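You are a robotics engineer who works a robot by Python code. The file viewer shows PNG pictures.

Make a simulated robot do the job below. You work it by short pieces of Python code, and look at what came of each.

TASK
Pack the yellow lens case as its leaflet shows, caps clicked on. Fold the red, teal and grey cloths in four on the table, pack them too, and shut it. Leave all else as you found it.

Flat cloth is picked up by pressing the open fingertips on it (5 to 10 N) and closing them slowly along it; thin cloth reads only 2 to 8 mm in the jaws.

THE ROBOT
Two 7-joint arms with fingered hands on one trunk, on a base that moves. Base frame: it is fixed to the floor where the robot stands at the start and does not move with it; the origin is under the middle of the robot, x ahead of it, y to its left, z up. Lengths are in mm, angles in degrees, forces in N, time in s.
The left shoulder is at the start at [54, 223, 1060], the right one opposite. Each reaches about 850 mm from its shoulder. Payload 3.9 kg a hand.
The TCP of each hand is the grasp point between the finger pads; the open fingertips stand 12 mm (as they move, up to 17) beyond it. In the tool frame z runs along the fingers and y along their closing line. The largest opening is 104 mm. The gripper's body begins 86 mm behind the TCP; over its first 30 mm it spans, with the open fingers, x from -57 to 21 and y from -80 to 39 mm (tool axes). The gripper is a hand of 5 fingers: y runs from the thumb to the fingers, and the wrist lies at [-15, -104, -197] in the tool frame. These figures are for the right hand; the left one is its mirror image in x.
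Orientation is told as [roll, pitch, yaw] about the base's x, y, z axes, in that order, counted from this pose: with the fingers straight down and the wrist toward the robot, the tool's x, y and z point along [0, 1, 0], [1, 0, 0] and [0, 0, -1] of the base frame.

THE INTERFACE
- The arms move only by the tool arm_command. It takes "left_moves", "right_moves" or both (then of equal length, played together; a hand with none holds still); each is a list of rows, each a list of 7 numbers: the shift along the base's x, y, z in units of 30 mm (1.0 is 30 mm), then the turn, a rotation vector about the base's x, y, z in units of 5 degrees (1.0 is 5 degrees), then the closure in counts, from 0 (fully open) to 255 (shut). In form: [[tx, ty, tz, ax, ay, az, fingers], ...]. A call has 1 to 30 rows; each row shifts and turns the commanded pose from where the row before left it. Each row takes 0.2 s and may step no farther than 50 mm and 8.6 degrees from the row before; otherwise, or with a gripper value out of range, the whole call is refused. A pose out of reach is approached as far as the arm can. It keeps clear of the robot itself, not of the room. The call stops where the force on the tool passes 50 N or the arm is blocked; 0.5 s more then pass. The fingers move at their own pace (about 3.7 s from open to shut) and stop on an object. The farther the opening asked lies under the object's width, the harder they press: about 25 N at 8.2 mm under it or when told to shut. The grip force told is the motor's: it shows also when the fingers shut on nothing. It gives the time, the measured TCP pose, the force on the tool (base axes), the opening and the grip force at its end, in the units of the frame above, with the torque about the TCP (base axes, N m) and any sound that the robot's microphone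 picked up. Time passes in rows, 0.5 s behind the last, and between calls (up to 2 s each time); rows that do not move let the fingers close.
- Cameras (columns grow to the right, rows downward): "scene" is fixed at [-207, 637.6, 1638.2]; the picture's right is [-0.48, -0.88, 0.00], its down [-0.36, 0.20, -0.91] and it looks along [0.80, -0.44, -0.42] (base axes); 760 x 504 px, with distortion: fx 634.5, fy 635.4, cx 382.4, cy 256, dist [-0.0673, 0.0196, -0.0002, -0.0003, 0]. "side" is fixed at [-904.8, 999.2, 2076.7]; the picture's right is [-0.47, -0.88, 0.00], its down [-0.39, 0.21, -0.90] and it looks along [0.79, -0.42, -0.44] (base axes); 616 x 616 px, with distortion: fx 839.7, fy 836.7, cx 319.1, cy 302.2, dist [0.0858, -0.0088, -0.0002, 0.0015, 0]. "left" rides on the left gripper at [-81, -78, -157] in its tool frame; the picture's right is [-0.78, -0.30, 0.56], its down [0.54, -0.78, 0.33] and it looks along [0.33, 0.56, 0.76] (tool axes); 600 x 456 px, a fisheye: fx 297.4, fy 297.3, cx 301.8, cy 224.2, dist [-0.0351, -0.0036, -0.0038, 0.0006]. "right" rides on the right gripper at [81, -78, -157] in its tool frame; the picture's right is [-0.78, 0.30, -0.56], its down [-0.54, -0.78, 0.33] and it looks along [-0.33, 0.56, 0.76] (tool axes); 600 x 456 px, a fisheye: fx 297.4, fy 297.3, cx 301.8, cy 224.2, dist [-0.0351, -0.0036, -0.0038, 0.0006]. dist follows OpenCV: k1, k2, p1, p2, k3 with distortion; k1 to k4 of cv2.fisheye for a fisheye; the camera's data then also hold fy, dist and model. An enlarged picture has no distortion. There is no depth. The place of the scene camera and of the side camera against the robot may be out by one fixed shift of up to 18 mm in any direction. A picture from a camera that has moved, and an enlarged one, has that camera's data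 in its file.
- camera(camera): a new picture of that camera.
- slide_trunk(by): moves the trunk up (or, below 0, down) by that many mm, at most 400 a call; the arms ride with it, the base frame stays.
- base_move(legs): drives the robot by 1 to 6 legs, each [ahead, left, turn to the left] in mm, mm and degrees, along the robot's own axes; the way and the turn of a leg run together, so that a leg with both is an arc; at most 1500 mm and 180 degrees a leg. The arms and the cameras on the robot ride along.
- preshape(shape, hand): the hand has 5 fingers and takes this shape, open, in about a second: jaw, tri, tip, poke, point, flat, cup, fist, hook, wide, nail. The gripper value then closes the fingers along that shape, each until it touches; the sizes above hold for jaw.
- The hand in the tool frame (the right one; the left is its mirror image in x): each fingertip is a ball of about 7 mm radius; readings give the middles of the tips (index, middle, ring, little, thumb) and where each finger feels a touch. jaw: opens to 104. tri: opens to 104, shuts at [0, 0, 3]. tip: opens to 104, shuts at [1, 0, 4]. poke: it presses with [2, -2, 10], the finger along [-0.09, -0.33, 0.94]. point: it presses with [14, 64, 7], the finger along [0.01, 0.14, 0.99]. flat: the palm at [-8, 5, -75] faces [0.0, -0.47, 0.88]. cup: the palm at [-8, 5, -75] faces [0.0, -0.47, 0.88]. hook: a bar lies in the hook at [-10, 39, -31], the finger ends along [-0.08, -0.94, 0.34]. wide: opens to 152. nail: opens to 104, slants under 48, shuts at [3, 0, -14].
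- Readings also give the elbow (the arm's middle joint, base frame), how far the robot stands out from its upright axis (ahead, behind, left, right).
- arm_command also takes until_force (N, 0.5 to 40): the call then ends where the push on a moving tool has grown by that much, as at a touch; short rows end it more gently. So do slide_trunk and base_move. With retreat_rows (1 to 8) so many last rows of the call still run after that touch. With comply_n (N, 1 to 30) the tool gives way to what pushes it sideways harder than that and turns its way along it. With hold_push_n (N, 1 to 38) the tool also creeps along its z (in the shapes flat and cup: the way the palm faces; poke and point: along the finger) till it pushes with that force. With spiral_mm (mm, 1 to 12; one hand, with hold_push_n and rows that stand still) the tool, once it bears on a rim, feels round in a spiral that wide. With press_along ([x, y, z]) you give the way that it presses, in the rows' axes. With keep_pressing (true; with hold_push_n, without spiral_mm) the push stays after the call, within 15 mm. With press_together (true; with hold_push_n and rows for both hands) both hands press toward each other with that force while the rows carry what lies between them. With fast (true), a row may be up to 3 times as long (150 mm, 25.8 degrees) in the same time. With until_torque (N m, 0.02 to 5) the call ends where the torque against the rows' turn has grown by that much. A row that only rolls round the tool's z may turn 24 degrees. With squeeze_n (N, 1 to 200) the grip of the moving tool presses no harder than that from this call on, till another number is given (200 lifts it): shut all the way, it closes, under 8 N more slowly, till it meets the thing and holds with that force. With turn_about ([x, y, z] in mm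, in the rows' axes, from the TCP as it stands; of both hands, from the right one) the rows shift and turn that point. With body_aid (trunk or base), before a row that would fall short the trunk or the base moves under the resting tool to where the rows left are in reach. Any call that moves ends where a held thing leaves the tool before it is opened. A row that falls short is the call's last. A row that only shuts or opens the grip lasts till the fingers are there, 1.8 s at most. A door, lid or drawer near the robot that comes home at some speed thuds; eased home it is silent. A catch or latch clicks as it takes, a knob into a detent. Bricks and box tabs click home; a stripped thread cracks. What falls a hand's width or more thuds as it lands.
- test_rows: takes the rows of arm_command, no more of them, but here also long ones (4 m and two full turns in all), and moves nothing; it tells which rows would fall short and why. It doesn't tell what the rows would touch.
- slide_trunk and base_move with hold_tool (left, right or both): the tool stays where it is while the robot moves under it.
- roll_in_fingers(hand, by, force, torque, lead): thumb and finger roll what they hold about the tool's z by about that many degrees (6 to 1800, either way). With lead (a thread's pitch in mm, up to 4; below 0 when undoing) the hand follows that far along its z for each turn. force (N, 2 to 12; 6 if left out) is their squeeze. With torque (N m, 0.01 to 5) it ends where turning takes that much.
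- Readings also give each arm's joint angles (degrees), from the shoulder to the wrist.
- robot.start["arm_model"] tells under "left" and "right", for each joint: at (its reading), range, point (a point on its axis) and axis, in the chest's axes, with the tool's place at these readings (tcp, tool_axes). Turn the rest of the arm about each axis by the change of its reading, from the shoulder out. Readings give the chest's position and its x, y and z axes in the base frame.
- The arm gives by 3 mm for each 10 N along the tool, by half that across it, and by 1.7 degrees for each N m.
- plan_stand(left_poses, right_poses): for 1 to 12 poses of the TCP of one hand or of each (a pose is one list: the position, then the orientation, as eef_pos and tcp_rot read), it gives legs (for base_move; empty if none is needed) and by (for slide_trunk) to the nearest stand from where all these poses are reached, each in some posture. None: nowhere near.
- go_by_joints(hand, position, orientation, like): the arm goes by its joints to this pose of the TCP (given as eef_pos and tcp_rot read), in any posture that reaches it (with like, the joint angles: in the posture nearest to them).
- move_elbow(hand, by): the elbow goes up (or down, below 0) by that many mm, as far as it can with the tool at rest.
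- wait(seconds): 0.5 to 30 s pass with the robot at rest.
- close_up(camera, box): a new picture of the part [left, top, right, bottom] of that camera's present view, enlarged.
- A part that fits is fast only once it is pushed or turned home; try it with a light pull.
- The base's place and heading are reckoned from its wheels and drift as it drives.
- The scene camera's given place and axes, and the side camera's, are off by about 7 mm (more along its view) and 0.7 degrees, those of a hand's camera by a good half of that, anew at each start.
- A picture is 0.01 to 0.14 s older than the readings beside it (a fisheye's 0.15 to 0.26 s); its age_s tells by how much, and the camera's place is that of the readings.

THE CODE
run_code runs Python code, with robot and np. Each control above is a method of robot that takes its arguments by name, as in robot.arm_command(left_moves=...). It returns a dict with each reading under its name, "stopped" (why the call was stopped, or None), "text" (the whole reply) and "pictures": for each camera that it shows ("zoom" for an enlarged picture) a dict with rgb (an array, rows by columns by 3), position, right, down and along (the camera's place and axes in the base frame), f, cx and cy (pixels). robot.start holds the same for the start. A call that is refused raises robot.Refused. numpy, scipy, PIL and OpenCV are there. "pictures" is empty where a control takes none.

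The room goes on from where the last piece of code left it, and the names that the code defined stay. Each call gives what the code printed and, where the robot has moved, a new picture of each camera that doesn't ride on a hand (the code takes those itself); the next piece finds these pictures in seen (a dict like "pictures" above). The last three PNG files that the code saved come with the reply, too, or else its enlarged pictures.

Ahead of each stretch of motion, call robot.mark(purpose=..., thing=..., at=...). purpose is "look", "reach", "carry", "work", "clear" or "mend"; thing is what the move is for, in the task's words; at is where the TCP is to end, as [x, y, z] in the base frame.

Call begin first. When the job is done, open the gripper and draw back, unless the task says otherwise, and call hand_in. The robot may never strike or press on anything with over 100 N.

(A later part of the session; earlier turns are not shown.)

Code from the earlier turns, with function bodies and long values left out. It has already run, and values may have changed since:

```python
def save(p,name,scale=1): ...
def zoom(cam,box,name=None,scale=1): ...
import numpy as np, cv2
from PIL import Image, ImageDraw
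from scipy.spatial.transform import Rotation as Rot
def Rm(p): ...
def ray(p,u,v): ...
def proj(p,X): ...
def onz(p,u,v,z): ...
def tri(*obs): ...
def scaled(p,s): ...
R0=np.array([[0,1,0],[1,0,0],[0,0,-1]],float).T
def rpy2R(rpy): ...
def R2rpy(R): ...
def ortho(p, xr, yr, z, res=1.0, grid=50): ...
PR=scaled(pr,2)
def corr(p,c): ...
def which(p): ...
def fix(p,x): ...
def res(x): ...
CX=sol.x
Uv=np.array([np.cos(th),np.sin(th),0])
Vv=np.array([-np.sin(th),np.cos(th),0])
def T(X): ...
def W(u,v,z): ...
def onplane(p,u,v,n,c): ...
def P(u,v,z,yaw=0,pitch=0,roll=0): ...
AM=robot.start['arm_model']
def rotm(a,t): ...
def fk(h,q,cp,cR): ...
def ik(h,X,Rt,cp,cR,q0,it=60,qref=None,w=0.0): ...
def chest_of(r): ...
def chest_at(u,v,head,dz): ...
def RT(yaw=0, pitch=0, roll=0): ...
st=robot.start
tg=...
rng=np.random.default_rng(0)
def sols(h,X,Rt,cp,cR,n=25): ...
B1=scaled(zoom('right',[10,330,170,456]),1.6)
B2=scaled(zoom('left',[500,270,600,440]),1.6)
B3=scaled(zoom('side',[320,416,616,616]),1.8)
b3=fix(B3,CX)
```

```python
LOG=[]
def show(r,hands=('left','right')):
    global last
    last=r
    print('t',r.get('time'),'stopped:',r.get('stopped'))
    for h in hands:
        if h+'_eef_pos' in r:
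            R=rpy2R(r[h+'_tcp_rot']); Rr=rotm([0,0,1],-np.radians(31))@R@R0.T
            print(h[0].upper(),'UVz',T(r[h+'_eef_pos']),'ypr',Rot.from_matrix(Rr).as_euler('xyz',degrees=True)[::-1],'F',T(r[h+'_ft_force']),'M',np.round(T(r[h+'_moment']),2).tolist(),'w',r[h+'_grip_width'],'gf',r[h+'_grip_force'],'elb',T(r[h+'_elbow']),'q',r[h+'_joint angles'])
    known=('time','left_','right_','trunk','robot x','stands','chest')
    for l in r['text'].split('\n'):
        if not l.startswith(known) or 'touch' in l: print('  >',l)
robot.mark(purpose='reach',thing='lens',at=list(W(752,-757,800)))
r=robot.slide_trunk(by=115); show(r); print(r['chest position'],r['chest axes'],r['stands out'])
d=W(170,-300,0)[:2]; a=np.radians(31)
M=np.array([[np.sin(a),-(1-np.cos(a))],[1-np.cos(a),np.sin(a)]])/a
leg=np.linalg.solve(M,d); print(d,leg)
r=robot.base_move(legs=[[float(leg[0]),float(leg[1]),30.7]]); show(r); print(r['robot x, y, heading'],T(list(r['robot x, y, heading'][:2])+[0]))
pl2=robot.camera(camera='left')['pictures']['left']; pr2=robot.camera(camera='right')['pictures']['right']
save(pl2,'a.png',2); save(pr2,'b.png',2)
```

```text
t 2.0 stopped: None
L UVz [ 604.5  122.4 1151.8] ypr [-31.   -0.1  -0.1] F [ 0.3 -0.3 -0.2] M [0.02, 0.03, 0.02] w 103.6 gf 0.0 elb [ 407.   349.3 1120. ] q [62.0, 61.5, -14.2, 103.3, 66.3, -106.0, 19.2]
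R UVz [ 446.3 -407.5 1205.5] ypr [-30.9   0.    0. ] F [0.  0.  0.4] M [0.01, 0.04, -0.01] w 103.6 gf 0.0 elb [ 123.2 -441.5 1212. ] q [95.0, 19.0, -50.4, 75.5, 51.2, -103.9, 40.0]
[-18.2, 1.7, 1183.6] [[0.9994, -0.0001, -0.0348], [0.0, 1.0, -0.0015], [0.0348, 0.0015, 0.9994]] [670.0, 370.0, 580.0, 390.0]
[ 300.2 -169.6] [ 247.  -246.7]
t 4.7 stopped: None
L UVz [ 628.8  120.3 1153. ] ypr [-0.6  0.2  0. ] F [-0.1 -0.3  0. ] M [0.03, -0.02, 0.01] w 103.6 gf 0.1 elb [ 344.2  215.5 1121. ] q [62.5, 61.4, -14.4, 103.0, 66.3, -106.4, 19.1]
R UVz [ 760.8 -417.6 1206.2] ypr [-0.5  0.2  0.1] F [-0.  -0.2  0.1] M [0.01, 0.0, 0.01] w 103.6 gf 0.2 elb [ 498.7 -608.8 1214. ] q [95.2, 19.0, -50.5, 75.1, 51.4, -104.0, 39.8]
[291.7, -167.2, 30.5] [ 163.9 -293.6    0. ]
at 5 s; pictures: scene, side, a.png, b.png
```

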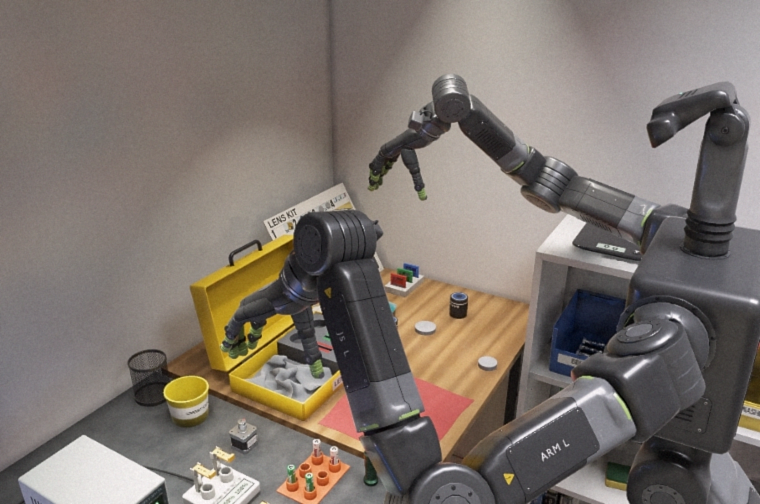

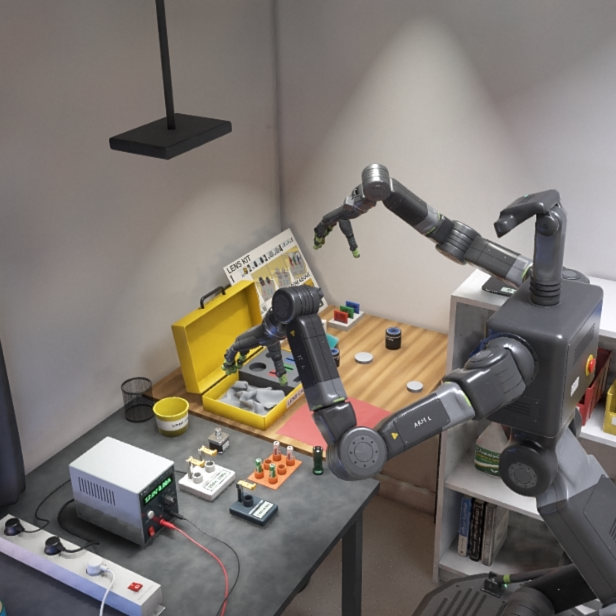

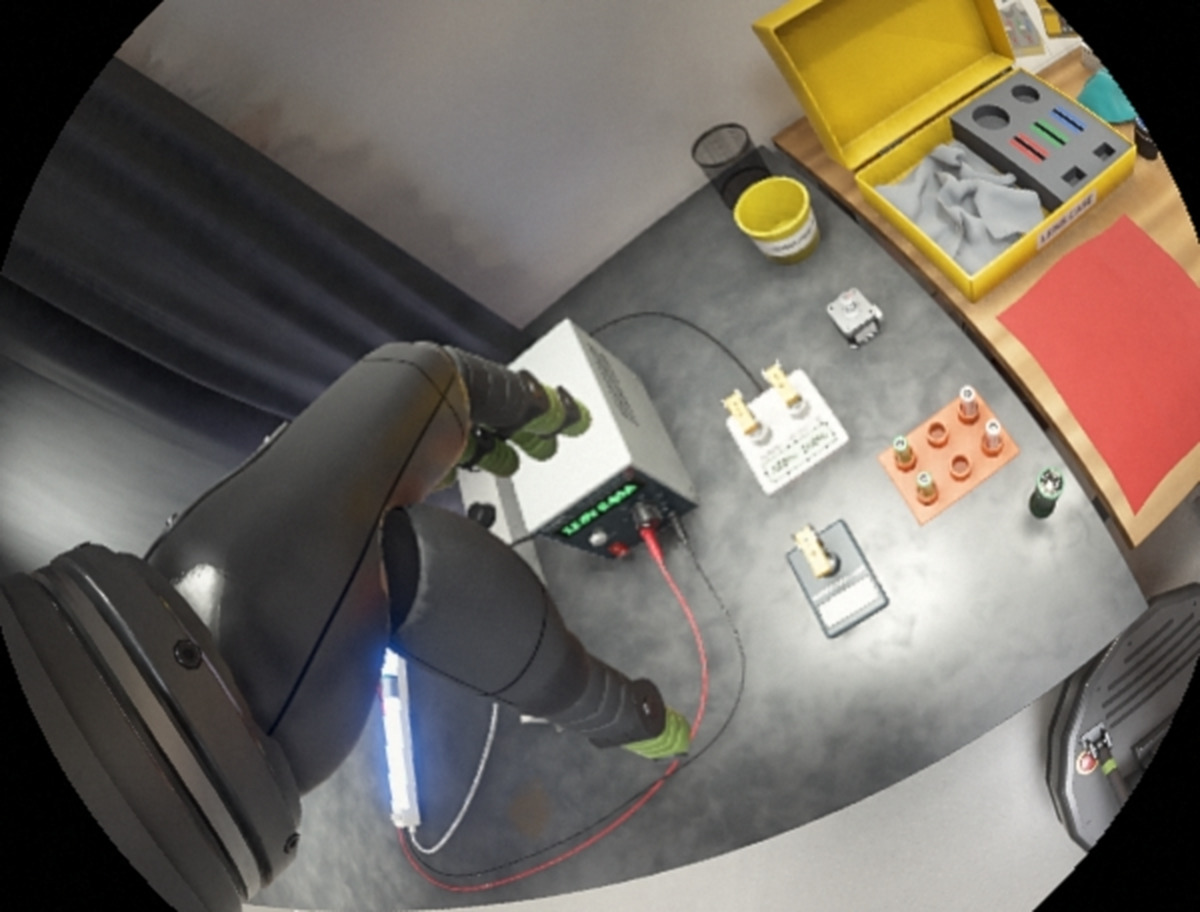

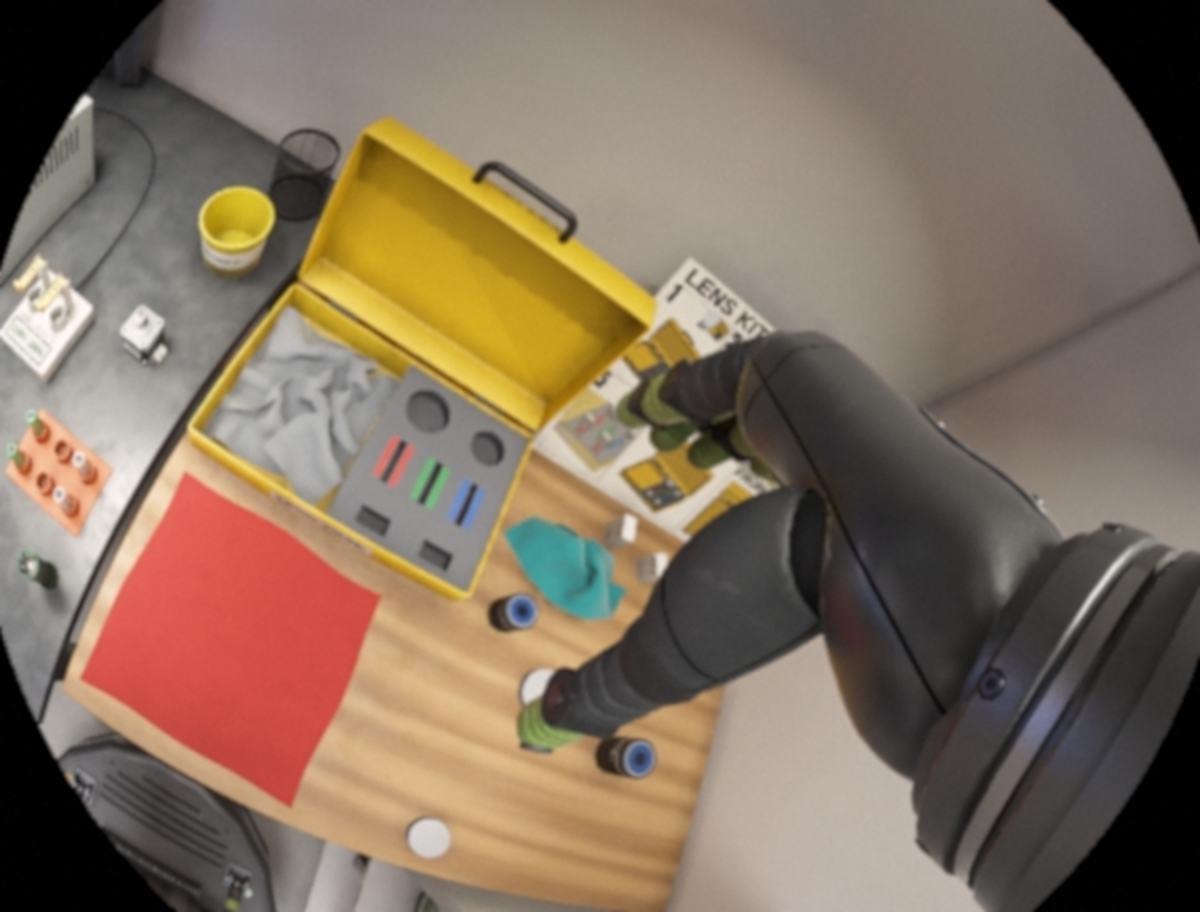

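```python
def orthoT(p,ur,vr,z,res=1.0,grid=50,raw=False):
    us=np.arange(ur[1],ur[0],-res); vs=np.arange(vr[1],vr[0],-res)
    A,B=np.meshgrid(us,vs,indexing='ij'); X=A[...,None]*Uv+B[...,None]*Vv+np.array([0,0,z])
    uv=proj(p,X).astype(np.float32)
    im=cv2.remap(p['rgb'],uv[...,0],uv[...,1],cv2.INTER_CUBIC)
    if raw: return im
    im=Image.fromarray(im)
    if grid:
        d=ImageDraw.Draw(im,'RGBA')
        for x in np.arange(np.ceil(ur[0]/grid)*grid,ur[1],grid):
            r_=(ur[1]-x)/res; d.line([(0,r_),(im.width,r_)],fill=(255,255,255,70)); d.text((2,r_),str(int(x)),fill=(0,0,255,255))
        for y in np.arange(np.ceil(vr[0]/grid)*grid,vr[1],grid):
            c=(vr[1]-y)/res; d.line([(c,0),(c,im.height)],fill=(255,255,255,70)); d.text((c+2,2),str(int(y)),fill=(0,0,255,255))
    return im
PR2=scaled(pr2,2);PL2=scaled(pl2,2)
for n,a,b in [('rFL',(187,473),(997,317)),('rFR',(381,598),(1124,214)),('rNL',(82,679),(1134,513))]:
    X,e=tri((PR2,*a),(PL2,*b)); print(n,T(X),e,T(onz(PR2,*a,749)))
print(T(onz(PR2,291,807,749)),T(onz(PR2,429,837,760)))
Z1=zoom('right',[150,160,350,360]); orthoT(Z1,(800,1100),(-760,-300),795,0.4).save('a.png')
def chest_at(u,v,head,dz=118,dx=-20,pit=2):
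    Rz=rotm([0,0,1],np.radians(31+head)); return W(u,v,0)+Rz@np.array([dx,0,1065+dz]), Rz@rotm([0,1,0],np.radians(pit))
for stand in [(300,-350,10),(300,-350,15),(300,-345,20)]:
    cp,cR=chest_at(*stand); print(stand)
    for k,t in tg.items():
        s=sols('right',W(*t[:3]),RT(*t[3:]),cp,cR,12)
        if s:
            s.sort(key=lambda a:a[1][3][2]); print('  ',k,len(s),T(s[0][1][3]),T(s[-1][1][3]),s[-1][0])
        else: print('  ',k,'none')
```

```text
rFL [ 809.  -184.1  750.8] [0.4, 0.4] [ 809.7 -183.5  749. ]
rFR [ 809.7 -429.4  748.8] [0.1, 0.1] [ 809.5 -429.5  749. ]
rNL [ 559.6 -181.6  749.3] [0.3, 0.3] [ 559.3 -181.6  749. ]
[ 559.7 -428.1  749. ] [ 588.8 -570.8  760. ]
(300, -350, 10)
   l50 11 [ 393.2 -663.7  870. ] [ 429.2 -887.7 1169.7] [ 10.3  90.1 -45.2 108.3  35.6 -29.3  64.3]
   l25 12 [ 491.5 -719.5  923.7] [ 632.2 -744.  1209.4] [ 102.4   44.5 -145.    98.2   32.5  -36.9  106.7]
   hL 12 [ 651.6 -571.4 1037.9] [ 684.2 -548.5 1173. ] [  92.8    9.1 -135.5   49.6   82.1  -35.6   70. ]
   hL30 12 [ 628.  -539.3  999.4] [ 683.3 -584.3 1154. ] [  88.9   15.7 -124.5   47.6   97.3  -27.2   24. ]
   hS 12 [ 625.4 -602.6  996.6] [ 683.5 -598.1 1184.9] [  95.3   17.5 -141.3   55.8   81.7  -28.4   69.8]
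   capS 12 [ 192.1 -510.8  903.5] [ 555.9 -822.8 1126.9] [  77.9   62.7 -145.   138.8   -9.3  -75.8  123.8]
   capS25 10 [ 430.5 -879.4 1109.3] [ 500.5 -860.9 1147.9] [  81.3   75.1 -144.9  135.9  -16.1  -49.1   99.2]
   b1 12 [ 621.4 -647.2 1004.7] [ 660.4 -680.4 1128.8] [  83.6   32.7 -127.1   39.7   83.6  -31.4   57.7]
   b2 12 [ 609.2 -631.2  981.9] [ 657.3 -694.9 1146.8] [  87.7   35.1 -136.3   45.3   79.3  -39.    83.2]
   fb 11 [ 561.  -713.   969.9] [ 617.3 -766.4 1163.3] [  91.4   49.3 -145.    52.4   65.8  -19.9   46.1]
   slotR 12 [ 550.4 -415.2  965.3] [ 678.8 -510.8 1155.8] [  89.6    2.7 -129.4   56.5   62.6  -64.7   75.1]
   redNR 12 [ 172.2 -475.7  926.3] [ 680.  -566.9 1125.3] [  84.7   11.7 -145.   132.9   22.5  -91.5  154.6]
   redFR 11 [ 473.6 -628.9  881.2] [ 677.3 -637.6 1174.9] [  93.4   24.6 -137.8  102.3   32.2  -55.7  123.1]
(300, -350, 15)
   l50 11 [ 375.8 -697.3  882.6] [ 447.  -882.2 1193. ] [ 50.7  96.6 -90.6 110.7  28.1 -26.   74.4]
   l25 11 [ 496.8 -442.5  901.2] [ 637.8 -758.2 1201.4] [ 102.    53.8 -143.4  102.3   30.1  -40.1  105.1]
   hL 12 [ 652.5 -572.5 1006.1] [ 702.7 -578.8 1163.2] [  90.5   20.8 -123.3   58.3   66.5  -42.4   75. ]
   hL30 12 [ 631.5 -541.9  977.4] [ 702.7 -587.  1180.4] [  94.2   21.9 -134.1   56.6   95.1  -22.3   34.5]
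   hS 12 [ 604.7 -516.5  951.3] [ 697.9 -623.  1182.3] [  94.7   28.2 -133.9   63.5   68.8  -33.4   75.8]
   capS 10 [ 481.5 -857.7 1086.5] [ 571.1 -819.3 1124.5] [  73.9   67.9 -144.9  140.4  -13.2  -78.   125.7]
   capS25 10 [ 234.  -490.8  894.2] [ 513.  -858.4 1150.3] [  77.7   81.1 -145.   137.5  -21.   -50.4  101.6]
   b1 12 [ 621.6 -669.5  993.1] [ 681.5 -679.  1162. ] [  91.2   37.9 -144.9   49.3   86.5  -25.3   68.9]
   b2 12 [ 619.8 -582.6  963.7] [ 672.9 -700.  1168. ] [  92.5   41.9 -144.3   53.7 -102.7   36.7  -89. ]
   fb 12 [ 584.5 -655.5  946.7] [ 622.5 -777.9 1170.9] [  93.7   58.2 -145.    58.5   56.3  -21.4   53. ]
   slotR 12 [ 662.1 -553.9 1022.2] [ 695.3 -489.2 1192.7] [  96.6    4.2 -143.7   63.9   71.8  -58.9   83.6]
   redNR 12 [ 294.  -665.3  881. ] [ 696.1 -557.  1112. ] [  82.2   15.8 -144.9  134.8   21.4  -95.4  156.6]
   redFR 12 [ 453.5 -596.7  864.8] [ 684.9 -665.2 1145.7] [  87.    35.9 -128.8  106.3   28.6  -62.3  117.3]
(300, -345, 20)
   l50 12 [ 400.5 -649.   869. ] [ 459.1 -870.1 1210.4] [  56.8  103.2 -101.1  112.    21.1  -22.7   82.3]
   l25 12 [ 497.5 -732.6  929.8] [ 632.8 -774.4 1184. ] [  98.6   65.7 -137.6  106.1   28.4  -43.5   99.6]
   hL 12 [ 659.8 -580.2  992.1] [ 720.8 -558.2 1206. ] [  99.4   23.6 -141.8   66.2   71.   -34.8   86.6]
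   hL30 12 [ 636.2 -545.3  960.7] [ 719.1 -588.1 1199.3] [  98.3   29.  -139.8   64.7   87.1  -19.5   45.8]
   hS 12 [ 636.6 -619.5  972.4] [ 714.8 -612.  1208.5] [ 100.7   32.9 -145.    70.3   66.4  -29.4   85.7]
   capS 11 [ 549.2 -831.4 1117.3] [ 582.8 -812.3 1127.4] [  69.5   73.9 -145.   141.5  -18.1  -78.8  128. ]
   capS25 10 [ 227.7 -499.8  903. ] [ 522.1 -850.8 1158.2] [  73.4   87.8 -145.   138.4  -26.9  -50.5  104.7]
   b1 12 [ 620.9 -649.2  966.9] [ 690.6 -689.1 1171.5] [  93.4   47.2 -144.5   56.2   76.8  -25.7   76.1]
   b2 12 [ 616.4 -730.  1021.7] [ 679.2 -711.3 1173.4] [  94.    51.7 -142.5   59.8   70.   -38.1   94.8]
   fb 12 [ 582.1 -808.4 1109.1] [ 624.9 -782.4 1174.1] [  95.6   67.3 -145.    62.5   50.7  -22.2   55.2]
   slotR 12 [ 575.  -451.2  926.6] [ 717.  -496.5 1199.2] [  97.8   12.8 -142.1   71.4   66.8  -61.6   87.8]
   redNR 12 [ 175.9 -499.9  941.2] [ 710.7 -547.8 1096.9] [  79.1   21.  -145.   137.1   18.8  -99.4  158.2]
   redFR 11 [ 397.5 -428.4  876.8] [ 713.6 -622.5 1187.3] [  96.4   34.9 -144.4  110.4   27.5  -58.7  131.6]
at 5 s; pictures: a.png
```

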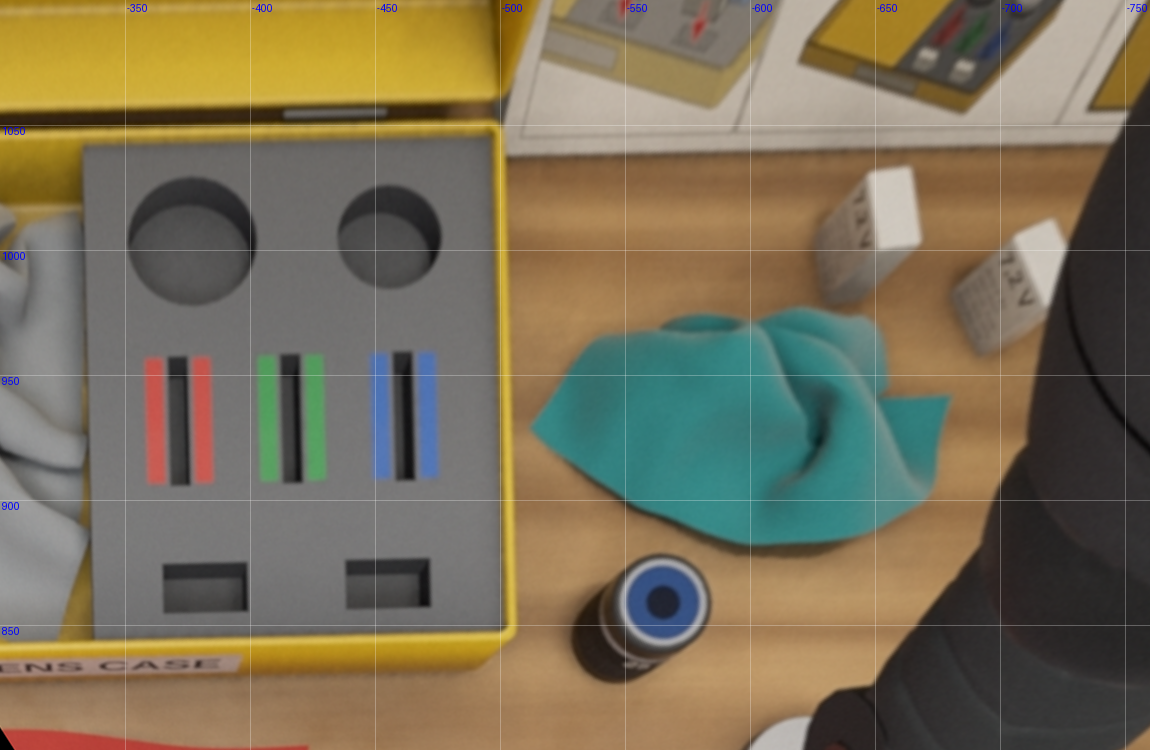

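```python
open('mv.py','w').write('''
CMD={}
def sync(r):
    for h in ('left','right'):
        CMD[h]={'p':np.array(r[h+'_eef_pos'],float),'R':rpy2R(r[h+'_tcp_rot']),'g':CMD.get(h,{}).get('g',0)}
def G(w): return float(np.clip(255*(1-w/104.),0,255))
def seg(p0,R0_,g0,p1,R1_,g1,n):
    rv=Rot.from_matrix(R1_@R0_.T).as_rotvec()
    return [(p0+(p1-p0)*k/n,Rot.from_rotvec(rv*k/n).as_matrix()@R0_,g1) for k in range(1,n+1)]
def path(h,wps,step=40,ang=7.5):
    # wps: dicts p=(u,v,z) R= g= n= step=
    c=CMD[h]; p,R,g=c['p'],c['R'],c['g']; out=[]
    for w in wps:
        p1=W(*w['p']) if 'p' in w else (p+W(*w['d']) if 'd' in w else p); R1_=w.get('R',R); g1=w.get('g',g)
        a=np.degrees(np.linalg.norm(Rot.from_matrix(R1_@R.T).as_rotvec()))
        n=w.get('n') or max(1,int(np.ceil(max(np.linalg.norm(p1-p)/w.get('step',step),a/ang))))
        out+=seg(p,R,g,p1,R1_,g1,n); p,R,g=p1,R1_,g1
    return out
def torows(h,ps):
    c=CMD[h]; p,R=c['p'],c['R']; rows=[]
    for p1,R1_,g in ps:
        rows.append([float(x) for x in np.r_[(p1-p)/30,np.degrees(Rot.from_matrix(R1_@R.T).as_rotvec())/5,g]]); p,R=p1,R1_
    return rows
def go(L=None,R=None,test=False,quiet=False,**kw):
    ps={}
    if L is not None: ps['left']=path('left',L) if isinstance(L[0],dict) else list(L)
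    if R is not None: ps['right']=path('right',R) if isinstance(R[0],dict) else list(R)
    n=max(len(v) for v in ps.values())
    for h in ps: ps[h]+=[ps[h][-1]]*(n-len(ps[h]))
    args={h+'_moves':torows(h,ps[h]) for h in ps}
    if test:
        r=robot.test_rows(**args); print(n,'rows:',r['text']); return r
    r=robot.arm_command(**args,**kw)
    for h in ps:
        CMD[h]={'p':ps[h][-1][0],'R':ps[h][-1][1],'g':ps[h][-1][2]}
        if r['stopped'] or any(k in kw for k in ('hold_push_n','comply_n','until_force')) or np.linalg.norm(CMD[h]['p']-r[h+'_eef_pos'])>6:
            CMD[h]['p']=np.array(r[h+'_eef_pos'],float); CMD[h]['R']=rpy2R(r[h+'_tcp_rot'])
    LOG.append(r['text'])
    if not quiet: show(r,tuple(ps))
    else: globals()['last']=r
    return r
''')
exec(open('mv.py').read())
sync(last)
r=go(R=[dict(p=(752,-740,950),R=RT(-20)),dict(p=(752,-757,800))],test=True); print(r.keys())
cp,cR=chest_of(last)
for yaw in [-50,-35,-20,0]:
    s=sols('right',W(752,-757,797),RT(yaw),cp,cR,20); s.sort(key=lambda a:a[1][3][2])
    print(yaw,len(s)); 
    for q,pts in s[::3]+s[-1:]: print('   ',T(pts[3]),T(pts[5]),q)
```

```text
15 rows: every row is in reach
right fingertips at the last pose, as now bent (base frame): [[1089.0, -246.0, 799.0], [1093.0, -262.0, 798.0], [1096.0, -279.0, 802.0], [1097.0, -294.0, 821.0], [975.0, -274.0, 799.0]]
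dict_keys(['stopped', 'text', 'every row is in reach', 'right fingertips at the last pose, as now bent (base frame)', 'pictures'])
-50 20
    [ 393.9 -583.2  937.5] [ 673.1 -686.5  994.3] [ 38.8  10.8  16.3  66.4 -19.6 -72.2  30.1]
    [ 372.4 -670.6  961.7] [ 673.3 -686.6  994.2] [ 38.4  29.  -13.5  66.3   3.6 -74.9  50.4]
    [ 393.6 -752.  1090.8] [ 673.3 -686.7  994.2] [ 67.8  49.4 -84.5  66.3  41.7 -62.   82.9]
    [ 403.7 -751.5 1116.6] [ 673.2 -686.7  994.3] [ 76.   49.2 -99.4  66.3  47.7 -57.9  87.6]
    [ 415.9 -745.9 1142.9] [ 673.2 -686.7  994.3] [  84.2   47.5 -114.9   66.3   54.   -53.1   92.4]
    [ 430.8 -733.4 1169.8] [ 673.3 -686.7  994.3] [  92.    44.  -130.9   66.3   61.   -47.2   97.2]
    [ 444.8 -716.9 1191.2] [ 673.1 -686.6  994.3] [  97.4   39.6 -144.    66.4   67.4  -41.4  101.3]
    [ 446.  -715.3 1192.6] [ 673.3 -686.7  994.3] [  97.7   39.2 -145.    66.3   68.   -41.   101.5]
-35 20
    [ 357.4 -741.5 1018.4] [ 657.7 -709.4  994.2] [ 44.8  45.8 -42.2  68.5  29.5 -62.2  52.1]
    [ 368.6 -762.2 1067.9] [ 657.7 -709.4  994.2] [ 58.1  51.9 -68.8  68.5  39.9 -55.7  63.1]
    [ 383.3 -766.7 1109.5] [ 657.7 -709.4  994.2] [ 72.1  53.2 -93.3  68.5  47.6 -49.2  71.5]
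    [ 390.4 -765.2 1125.5] [ 657.8 -709.4  994.2] [  77.6   52.7 -103.    68.5   50.5  -46.5   74.7]
    [ 400.  -760.9 1145. ] [ 657.7 -709.4  994.2] [  84.2   51.3 -114.9   68.5   54.1  -42.8   78.8]
    [ 413.5 -751.1 1168.7] [ 657.8 -709.4  994.2] [  91.6   48.4 -129.2   68.5   58.6  -37.8   83.9]
    [ 424.3 -740.7 1185.1] [ 657.6 -709.4  994.2] [  96.1   45.4 -139.2   68.5   61.7  -33.7   88. ]
    [ 430.4 -733.9 1193.1] [ 657.8 -709.4  994.2] [  98.1   43.5 -144.3   68.5   63.5  -31.5   90. ]
-20 19
    [ 389.1 -590.3  935.6] [ 648.6 -735.3  994.2] [ 38.1  11.6  25.7  67.7  -0.3 -68.4 -10. ]
    [ 345.6 -730.1  993.2] [ 648.6 -735.4  994.2] [ 38.2  42.4 -25.9  67.7  33.2 -58.6  25.8]
    [ 363.4 -774.4 1088.8] [ 648.6 -735.4  994.2] [ 63.2  55.4 -78.6  67.7  52.1 -43.2  47.1]
    [ 371.7 -775.7 1111.1] [ 648.4 -735.3  994.3] [ 71.3  55.8 -92.6  67.8  55.7 -39.2  51.7]
    [ 392.1 -768.5 1152. ] [ 648.6 -735.4  994.2] [  86.2   53.3 -118.9   67.7   62.4  -30.8   60.2]
    [ 412.  -753.  1182.8] [ 648.6 -735.4  994.2] [  95.7   48.4 -138.5   67.7   67.1  -23.3   68. ]
    [ 419.9 -745.1 1192.7] [ 648.6 -735.4  994.2] [  98.4   46.2 -145.    67.7   68.6  -20.4   71.2]
    [ 419.9 -745.1 1192.7] [ 648.6 -735.4  994.2] [  98.4   46.2 -145.    67.7   68.6  -20.4   71.2]
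0 20
    [ 361.  -679.5  958.9] [ 647.4 -772.   994.2] [ 36.1  29.8   2.6  62.1  33.8 -64.7 -17.9]
    [ 348.3 -723.8  988.5] [ 647.5 -772.   994.2] [ 37.8  40.5 -17.3  62.1  47.4 -57.1  -7.8]
    [ 349.  -764.9 1046.4] [ 647.4 -771.9  994.2] [ 48.9  52.1 -50.2  62.1  64.5 -44.6   3.1]
    [ 363.9 -778.3 1101.2] [ 647.3 -771.8  994.2] [ 67.1  56.5 -85.2  62.2  79.3 -32.8   9.3]
    [ 380.8 -775.2 1138.5] [ 647.3 -771.8  994.2] [  81.3   55.4 -111.1   62.2   91.7  -24.1   10.8]
    [ 390.5 -770.  1154.9] [ 647.4 -771.9  994.2] [  87.3   53.6 -122.7   62.1   99.5  -20.     9.5]
    [ 395.1 -767.  1162. ] [ 647.4 -772.   994.2] [  89.6   52.6 -127.7   62.1  103.5  -18.2    8.3]
    [ 399.5 -763.7 1168.3] [ 647.4 -772.   994.2] [  91.7   51.5 -132.1   62.1  107.9  -16.5    6.7]
at 5 s; pictures: scene, side
```

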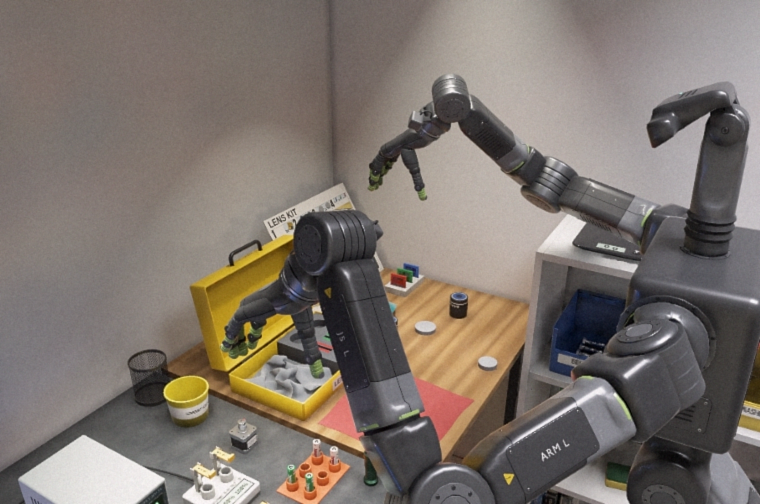

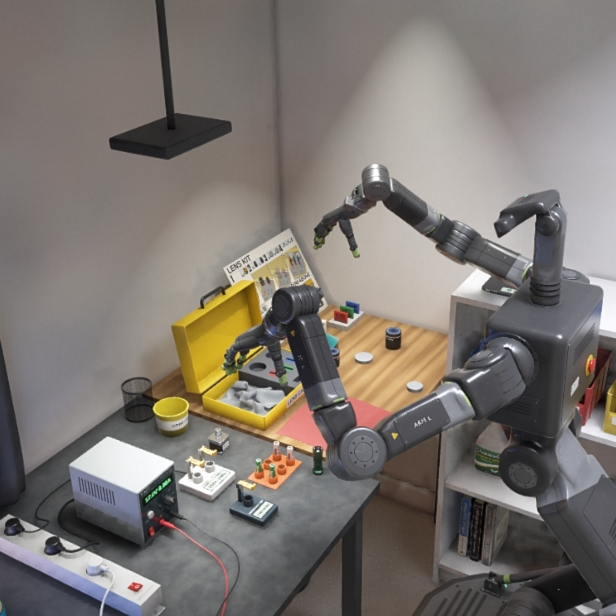

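```python
def sols(h,X,Rt,cp,cR,n=25):
    lo,hi=np.array(AM[h]['range']).T; out=[]
    for i in range(n):
        q0=np.array([80,35,-70,80,55,-60,50])+rng.normal(size=7)*[30,25,45,25,35,20,40]
        q,e,pts=ik(h,X,Rt,cp,cR,np.clip(q0,lo+3,hi-3))
        if e<1: out.append((q,pts))
    out.sort(key=lambda a:a[1][3][2]); return out
tl={'l50':(752,-757,797,-60,0,0),'l25':(858,-565,788,-40,0,0),'hL':(1003,-377,822,-20,0,0),'hS':(1005,-456,815,-25,0,0),'capS':(588,-570,755,-65,0,0),'capL':(793,-641,755,-50,0,0)}
for stand in [(312,-352,-20),(312,-352,-25),(312,-352,-30)]:
    cp,cR=chest_at(*stand); print(stand)
    for k,t in tl.items():
        s=sols('left',W(*t[:3]),RT(*t[3:]),cp,cR,12)
        if s: print('  ',k,len(s),T(s[0][1][3]),T(s[-1][1][3]),s[len(s)//2][0])
        else: print('  ',k,'none')
```

```text
(312, -352, -20)
   l50 none
   l25 12 [ 638.8 -223.3  964.4] [ 714.2 -258.3 1170.8] [ 66.6  12.3 -85.2  67.4  40.6 -51.8  47.6]
   hL 12 [ 643.5 -194.9  961.8] [ 732.7 -151.4 1191.3] [ 69.8  30.  -79.6  62.3  49.1 -50.4  42.6]
   hS 12 [ 660.9 -236.4  996.4] [ 726.3 -203.7 1145.4] [ 67.   15.3 -68.3  46.9  44.7 -50.6  30.8]
   capS 12 [ 405.1 -223.   862.4] [ 706.  -248.7 1097.9] [  68.3    9.8 -110.1  103.5   23.8  -57.6   72.8]
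   capL 12 [ 595.2 -283.5  951. ] [ 689.1 -290.1 1098. ] [ 52.9  -2.1 -67.   58.2  27.8 -53.4  29.6]
(312, -352, -25)
   l50 12 [ 597.2 -379.6 1014.5] [ 644.5 -391.3 1118.6] [ 69.9 -14.7 -88.8  38.1  54.2 -43.5  28.5]
   l25 12 [ 665.9 -209.4  968.7] [ 732.7 -264.1 1183.7] [ 69.9  19.4 -91.2  73.5  41.3 -51.   55.8]
   hL 12 [ 679.2 -134.8  979.9] [ 749.3 -137.5 1192.5] [ 78.4  38.5 -97.5  69.2  54.5 -44.8  54.3]
   hS 11 [ 686.3 -202.1  992.8] [ 747.4 -193.8 1158.4] [ 68.3  25.2 -75.7  55.9  47.6 -50.2  39.3]
   capS 12 [ 396.8 -228.3  862.6] [ 710.3 -314.3 1163.2] [ 55.4  16.9 -96.1 106.5  19.3 -64.7  62. ]
   capL 12 [ 630.2 -267.9  953.4] [ 707.6 -314.1 1138.4] [ 60.9   7.  -82.9  64.7  35.3 -50.4  44.7]
(312, -352, -30)
   l50 12 [ 606.  -375.3  989.9] [ 678.  -374.4 1092.5] [ 67.7  -6.3 -83.4  47.8  46.2 -47.9  33.7]
   l25 12 [ 608.4 -252.6  914.4] [ 756.9 -216.2 1118.9] [ 72.8  26.2 -96.5  79.1  41.1 -50.3  63.3]
   hL 12 [ 630.5 -251.9  929.5] [ 756.7  -98.2 1145.3] [ 55.7  43.4 -59.5  75.4  40.1 -58.   43.3]
   hS 12 [ 693.8 -195.9  978. ] [ 765.8 -185.7 1167. ] [ 66.1  33.6 -74.2  63.4  45.7 -51.9  43.7]
   capS 12 [ 603.5 -174.3  898.8] [ 708.3 -355.6 1189.3] [  63.7   19.6 -105.5  109.6   19.2  -63.6   75.2]
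   capL 12 [ 529.2 -334.3  913.8] [ 733.5 -295.3 1114.1] [ 64.   14.  -88.6  70.7  36.  -50.1  53.4]
at 5 s; pictures: none, as the robot has not moved
```

```python
def drive(u,v,head,**kw):
    x,y,h=last['robot x, y, heading']; a=np.radians(31+head-h)
    d=rotm([0,0,1],-np.radians(h))[:2,:2]@(W(u,v,0)[:2]-[x,y])
    M=np.array([[np.sin(a),-(1-np.cos(a))],[1-np.cos(a),np.sin(a)]])/a if abs(a)>1e-4 else np.eye(2)
    leg=np.linalg.solve(M,d)
    r=robot.base_move(legs=[[float(leg[0]),float(leg[1]),float(np.degrees(a))]],**kw); show(r); sync(r)
    b=r['robot x, y, heading']; print('base',T([b[0],b[1],0])[:2],b[2]-31); return r
robot.mark(purpose='reach',thing='50 mm lens',at=list(W(752,-757,797)))
r=drive(312,-352,-28)
def snap(h):
    p=robot.camera(camera=h)['pictures'][h]; return p
pl3=snap('left'); pr3=snap('right'); save(pl3,'a.png',2); save(pr3,'b.png',2)
```

```text
t 7.2 stopped: None
L UVz [ 914.5 -200.4 1153.4] ypr [-28.6   0.1   0. ] F [-0.2  0.   0.3] M [0.01, -0.01, 0.0] w 103.6 gf 0.0 elb [ 708.6   16.4 1121. ] q [62.4, 61.5, -14.3, 103.1, 66.4, -106.4, 19.1]
R UVz [ 778.5 -737.4 1206.8] ypr [-28.5   0.1   0. ] F [0.2 0.1 0.3] M [0.0, 0.06, -0.01] w 103.6 gf 0.1 elb [ 458.1 -785.1 1213. ] q [95.1, 19.0, -50.5, 75.2, 51.4, -104.0, 39.9]
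base [ 317.2 -348.2] -28.6
at 7 s; pictures: scene, side, a.png, b.png
```

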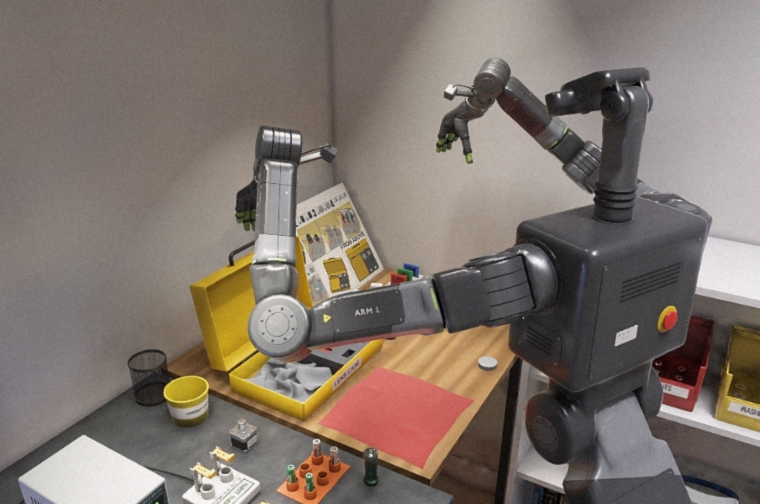

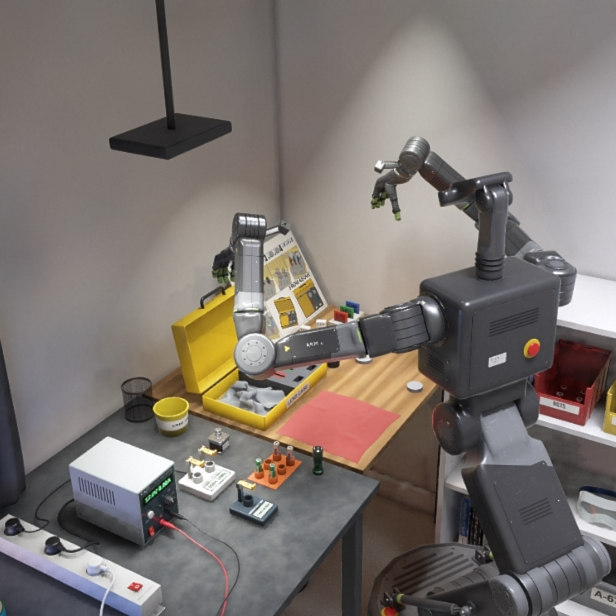

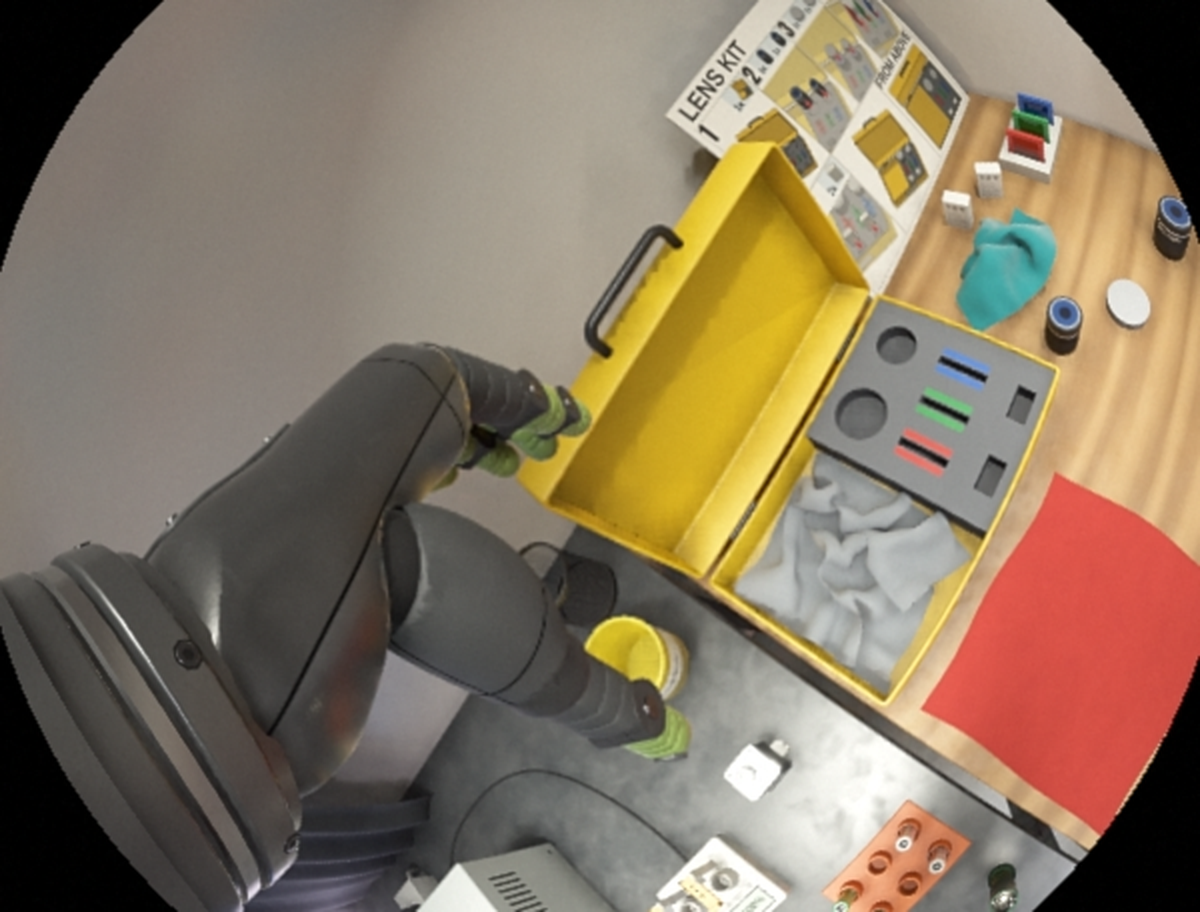

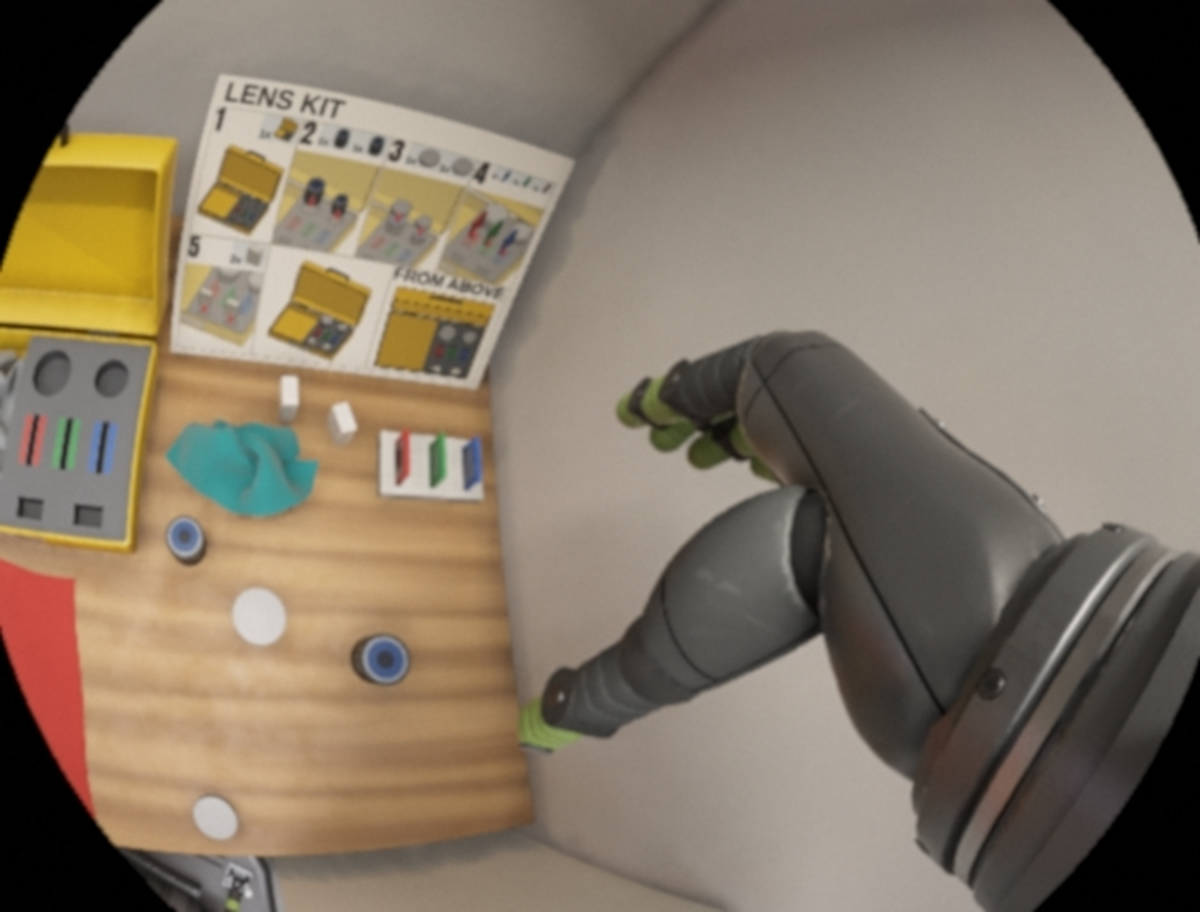

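```python
SZ={'left':(600,456),'right':(600,456),'scene':(760,504),'side':(616,616)}
def zat(cam,uvz,rad,base=None):
    b=base if base is not None else snap(cam)
    X=W(*uvz); o=np.array(b['position']); d=X-o; d/=np.linalg.norm(d)
    e1=np.cross(d,b['down']); e1/=np.linalg.norm(e1); e2=np.cross(d,e1)
    pts=proj(b,[X+rad*(np.cos(t)*e1+np.sin(t)*e2) for t in np.linspace(0,6.28,12)])
    lo=pts.min(0); hi=pts.max(0); w,h=SZ[cam]
    box=[int(max(0,lo[0])),int(max(0,lo[1])),int(min(w,hi[0]+1)),int(min(h,hi[1]+1))]
    p=zoom(cam,box); p['cam']=cam
    if cam in('left','right'): p['tcp']=np.array(last[cam+'_eef_pos']); p['tR']=rpy2R(last[cam+'_tcp_rot'])
    return p
def montage(ims,name,cols=2):
    ims=[Image.fromarray(i) if isinstance(i,np.ndarray) else i for i in ims]
    w=max(i.width for i in ims); h=max(i.height for i in ims); rows=(len(ims)+cols-1)//cols
    M=Image.new('RGB',(w*cols,h*rows))
    for k,i in enumerate(ims): M.paste(i,((k%cols)*w,(k//cols)*h))
    M.save(name)
ZZ={}
for n,X,rad in [('l50',(752,-757,800),50),('l25',(858,-565,790),45),('capL',(793,-641,760),45),('foam',(940,-418,795),125),('bat',(1000,-690,780),70),('fil',(955,-830,780),75),('teal',(925,-595,760),100)]:
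    ZZ[n+'L3']=zat('left',X,rad,pl3); ZZ[n+'R3']=zat('right',X,rad,pr3)
montage([orthoT(ZZ['foam'+c+'3'],(830,1060),(-520,-320),795,0.3,grid=20) for c in 'LR'],'a.png')
montage([orthoT(ZZ[n+c+'3'],(X[0]-40,X[0]+40),(X[1]-40,X[1]+40),X[2],0.2,grid=10) for c in 'LR' for n,X in [('l50',(752,-757,809)),('l25',(858,-565,797)),('capL',(793,-641,760))]],'b.png',3)
montage([ZZ[n+c+'3']['rgb'] for c in 'LR' for n in ['bat','fil','teal']],'c.png',3)
```

```text
at 7 s; pictures: a.png, b.png, c.png
```

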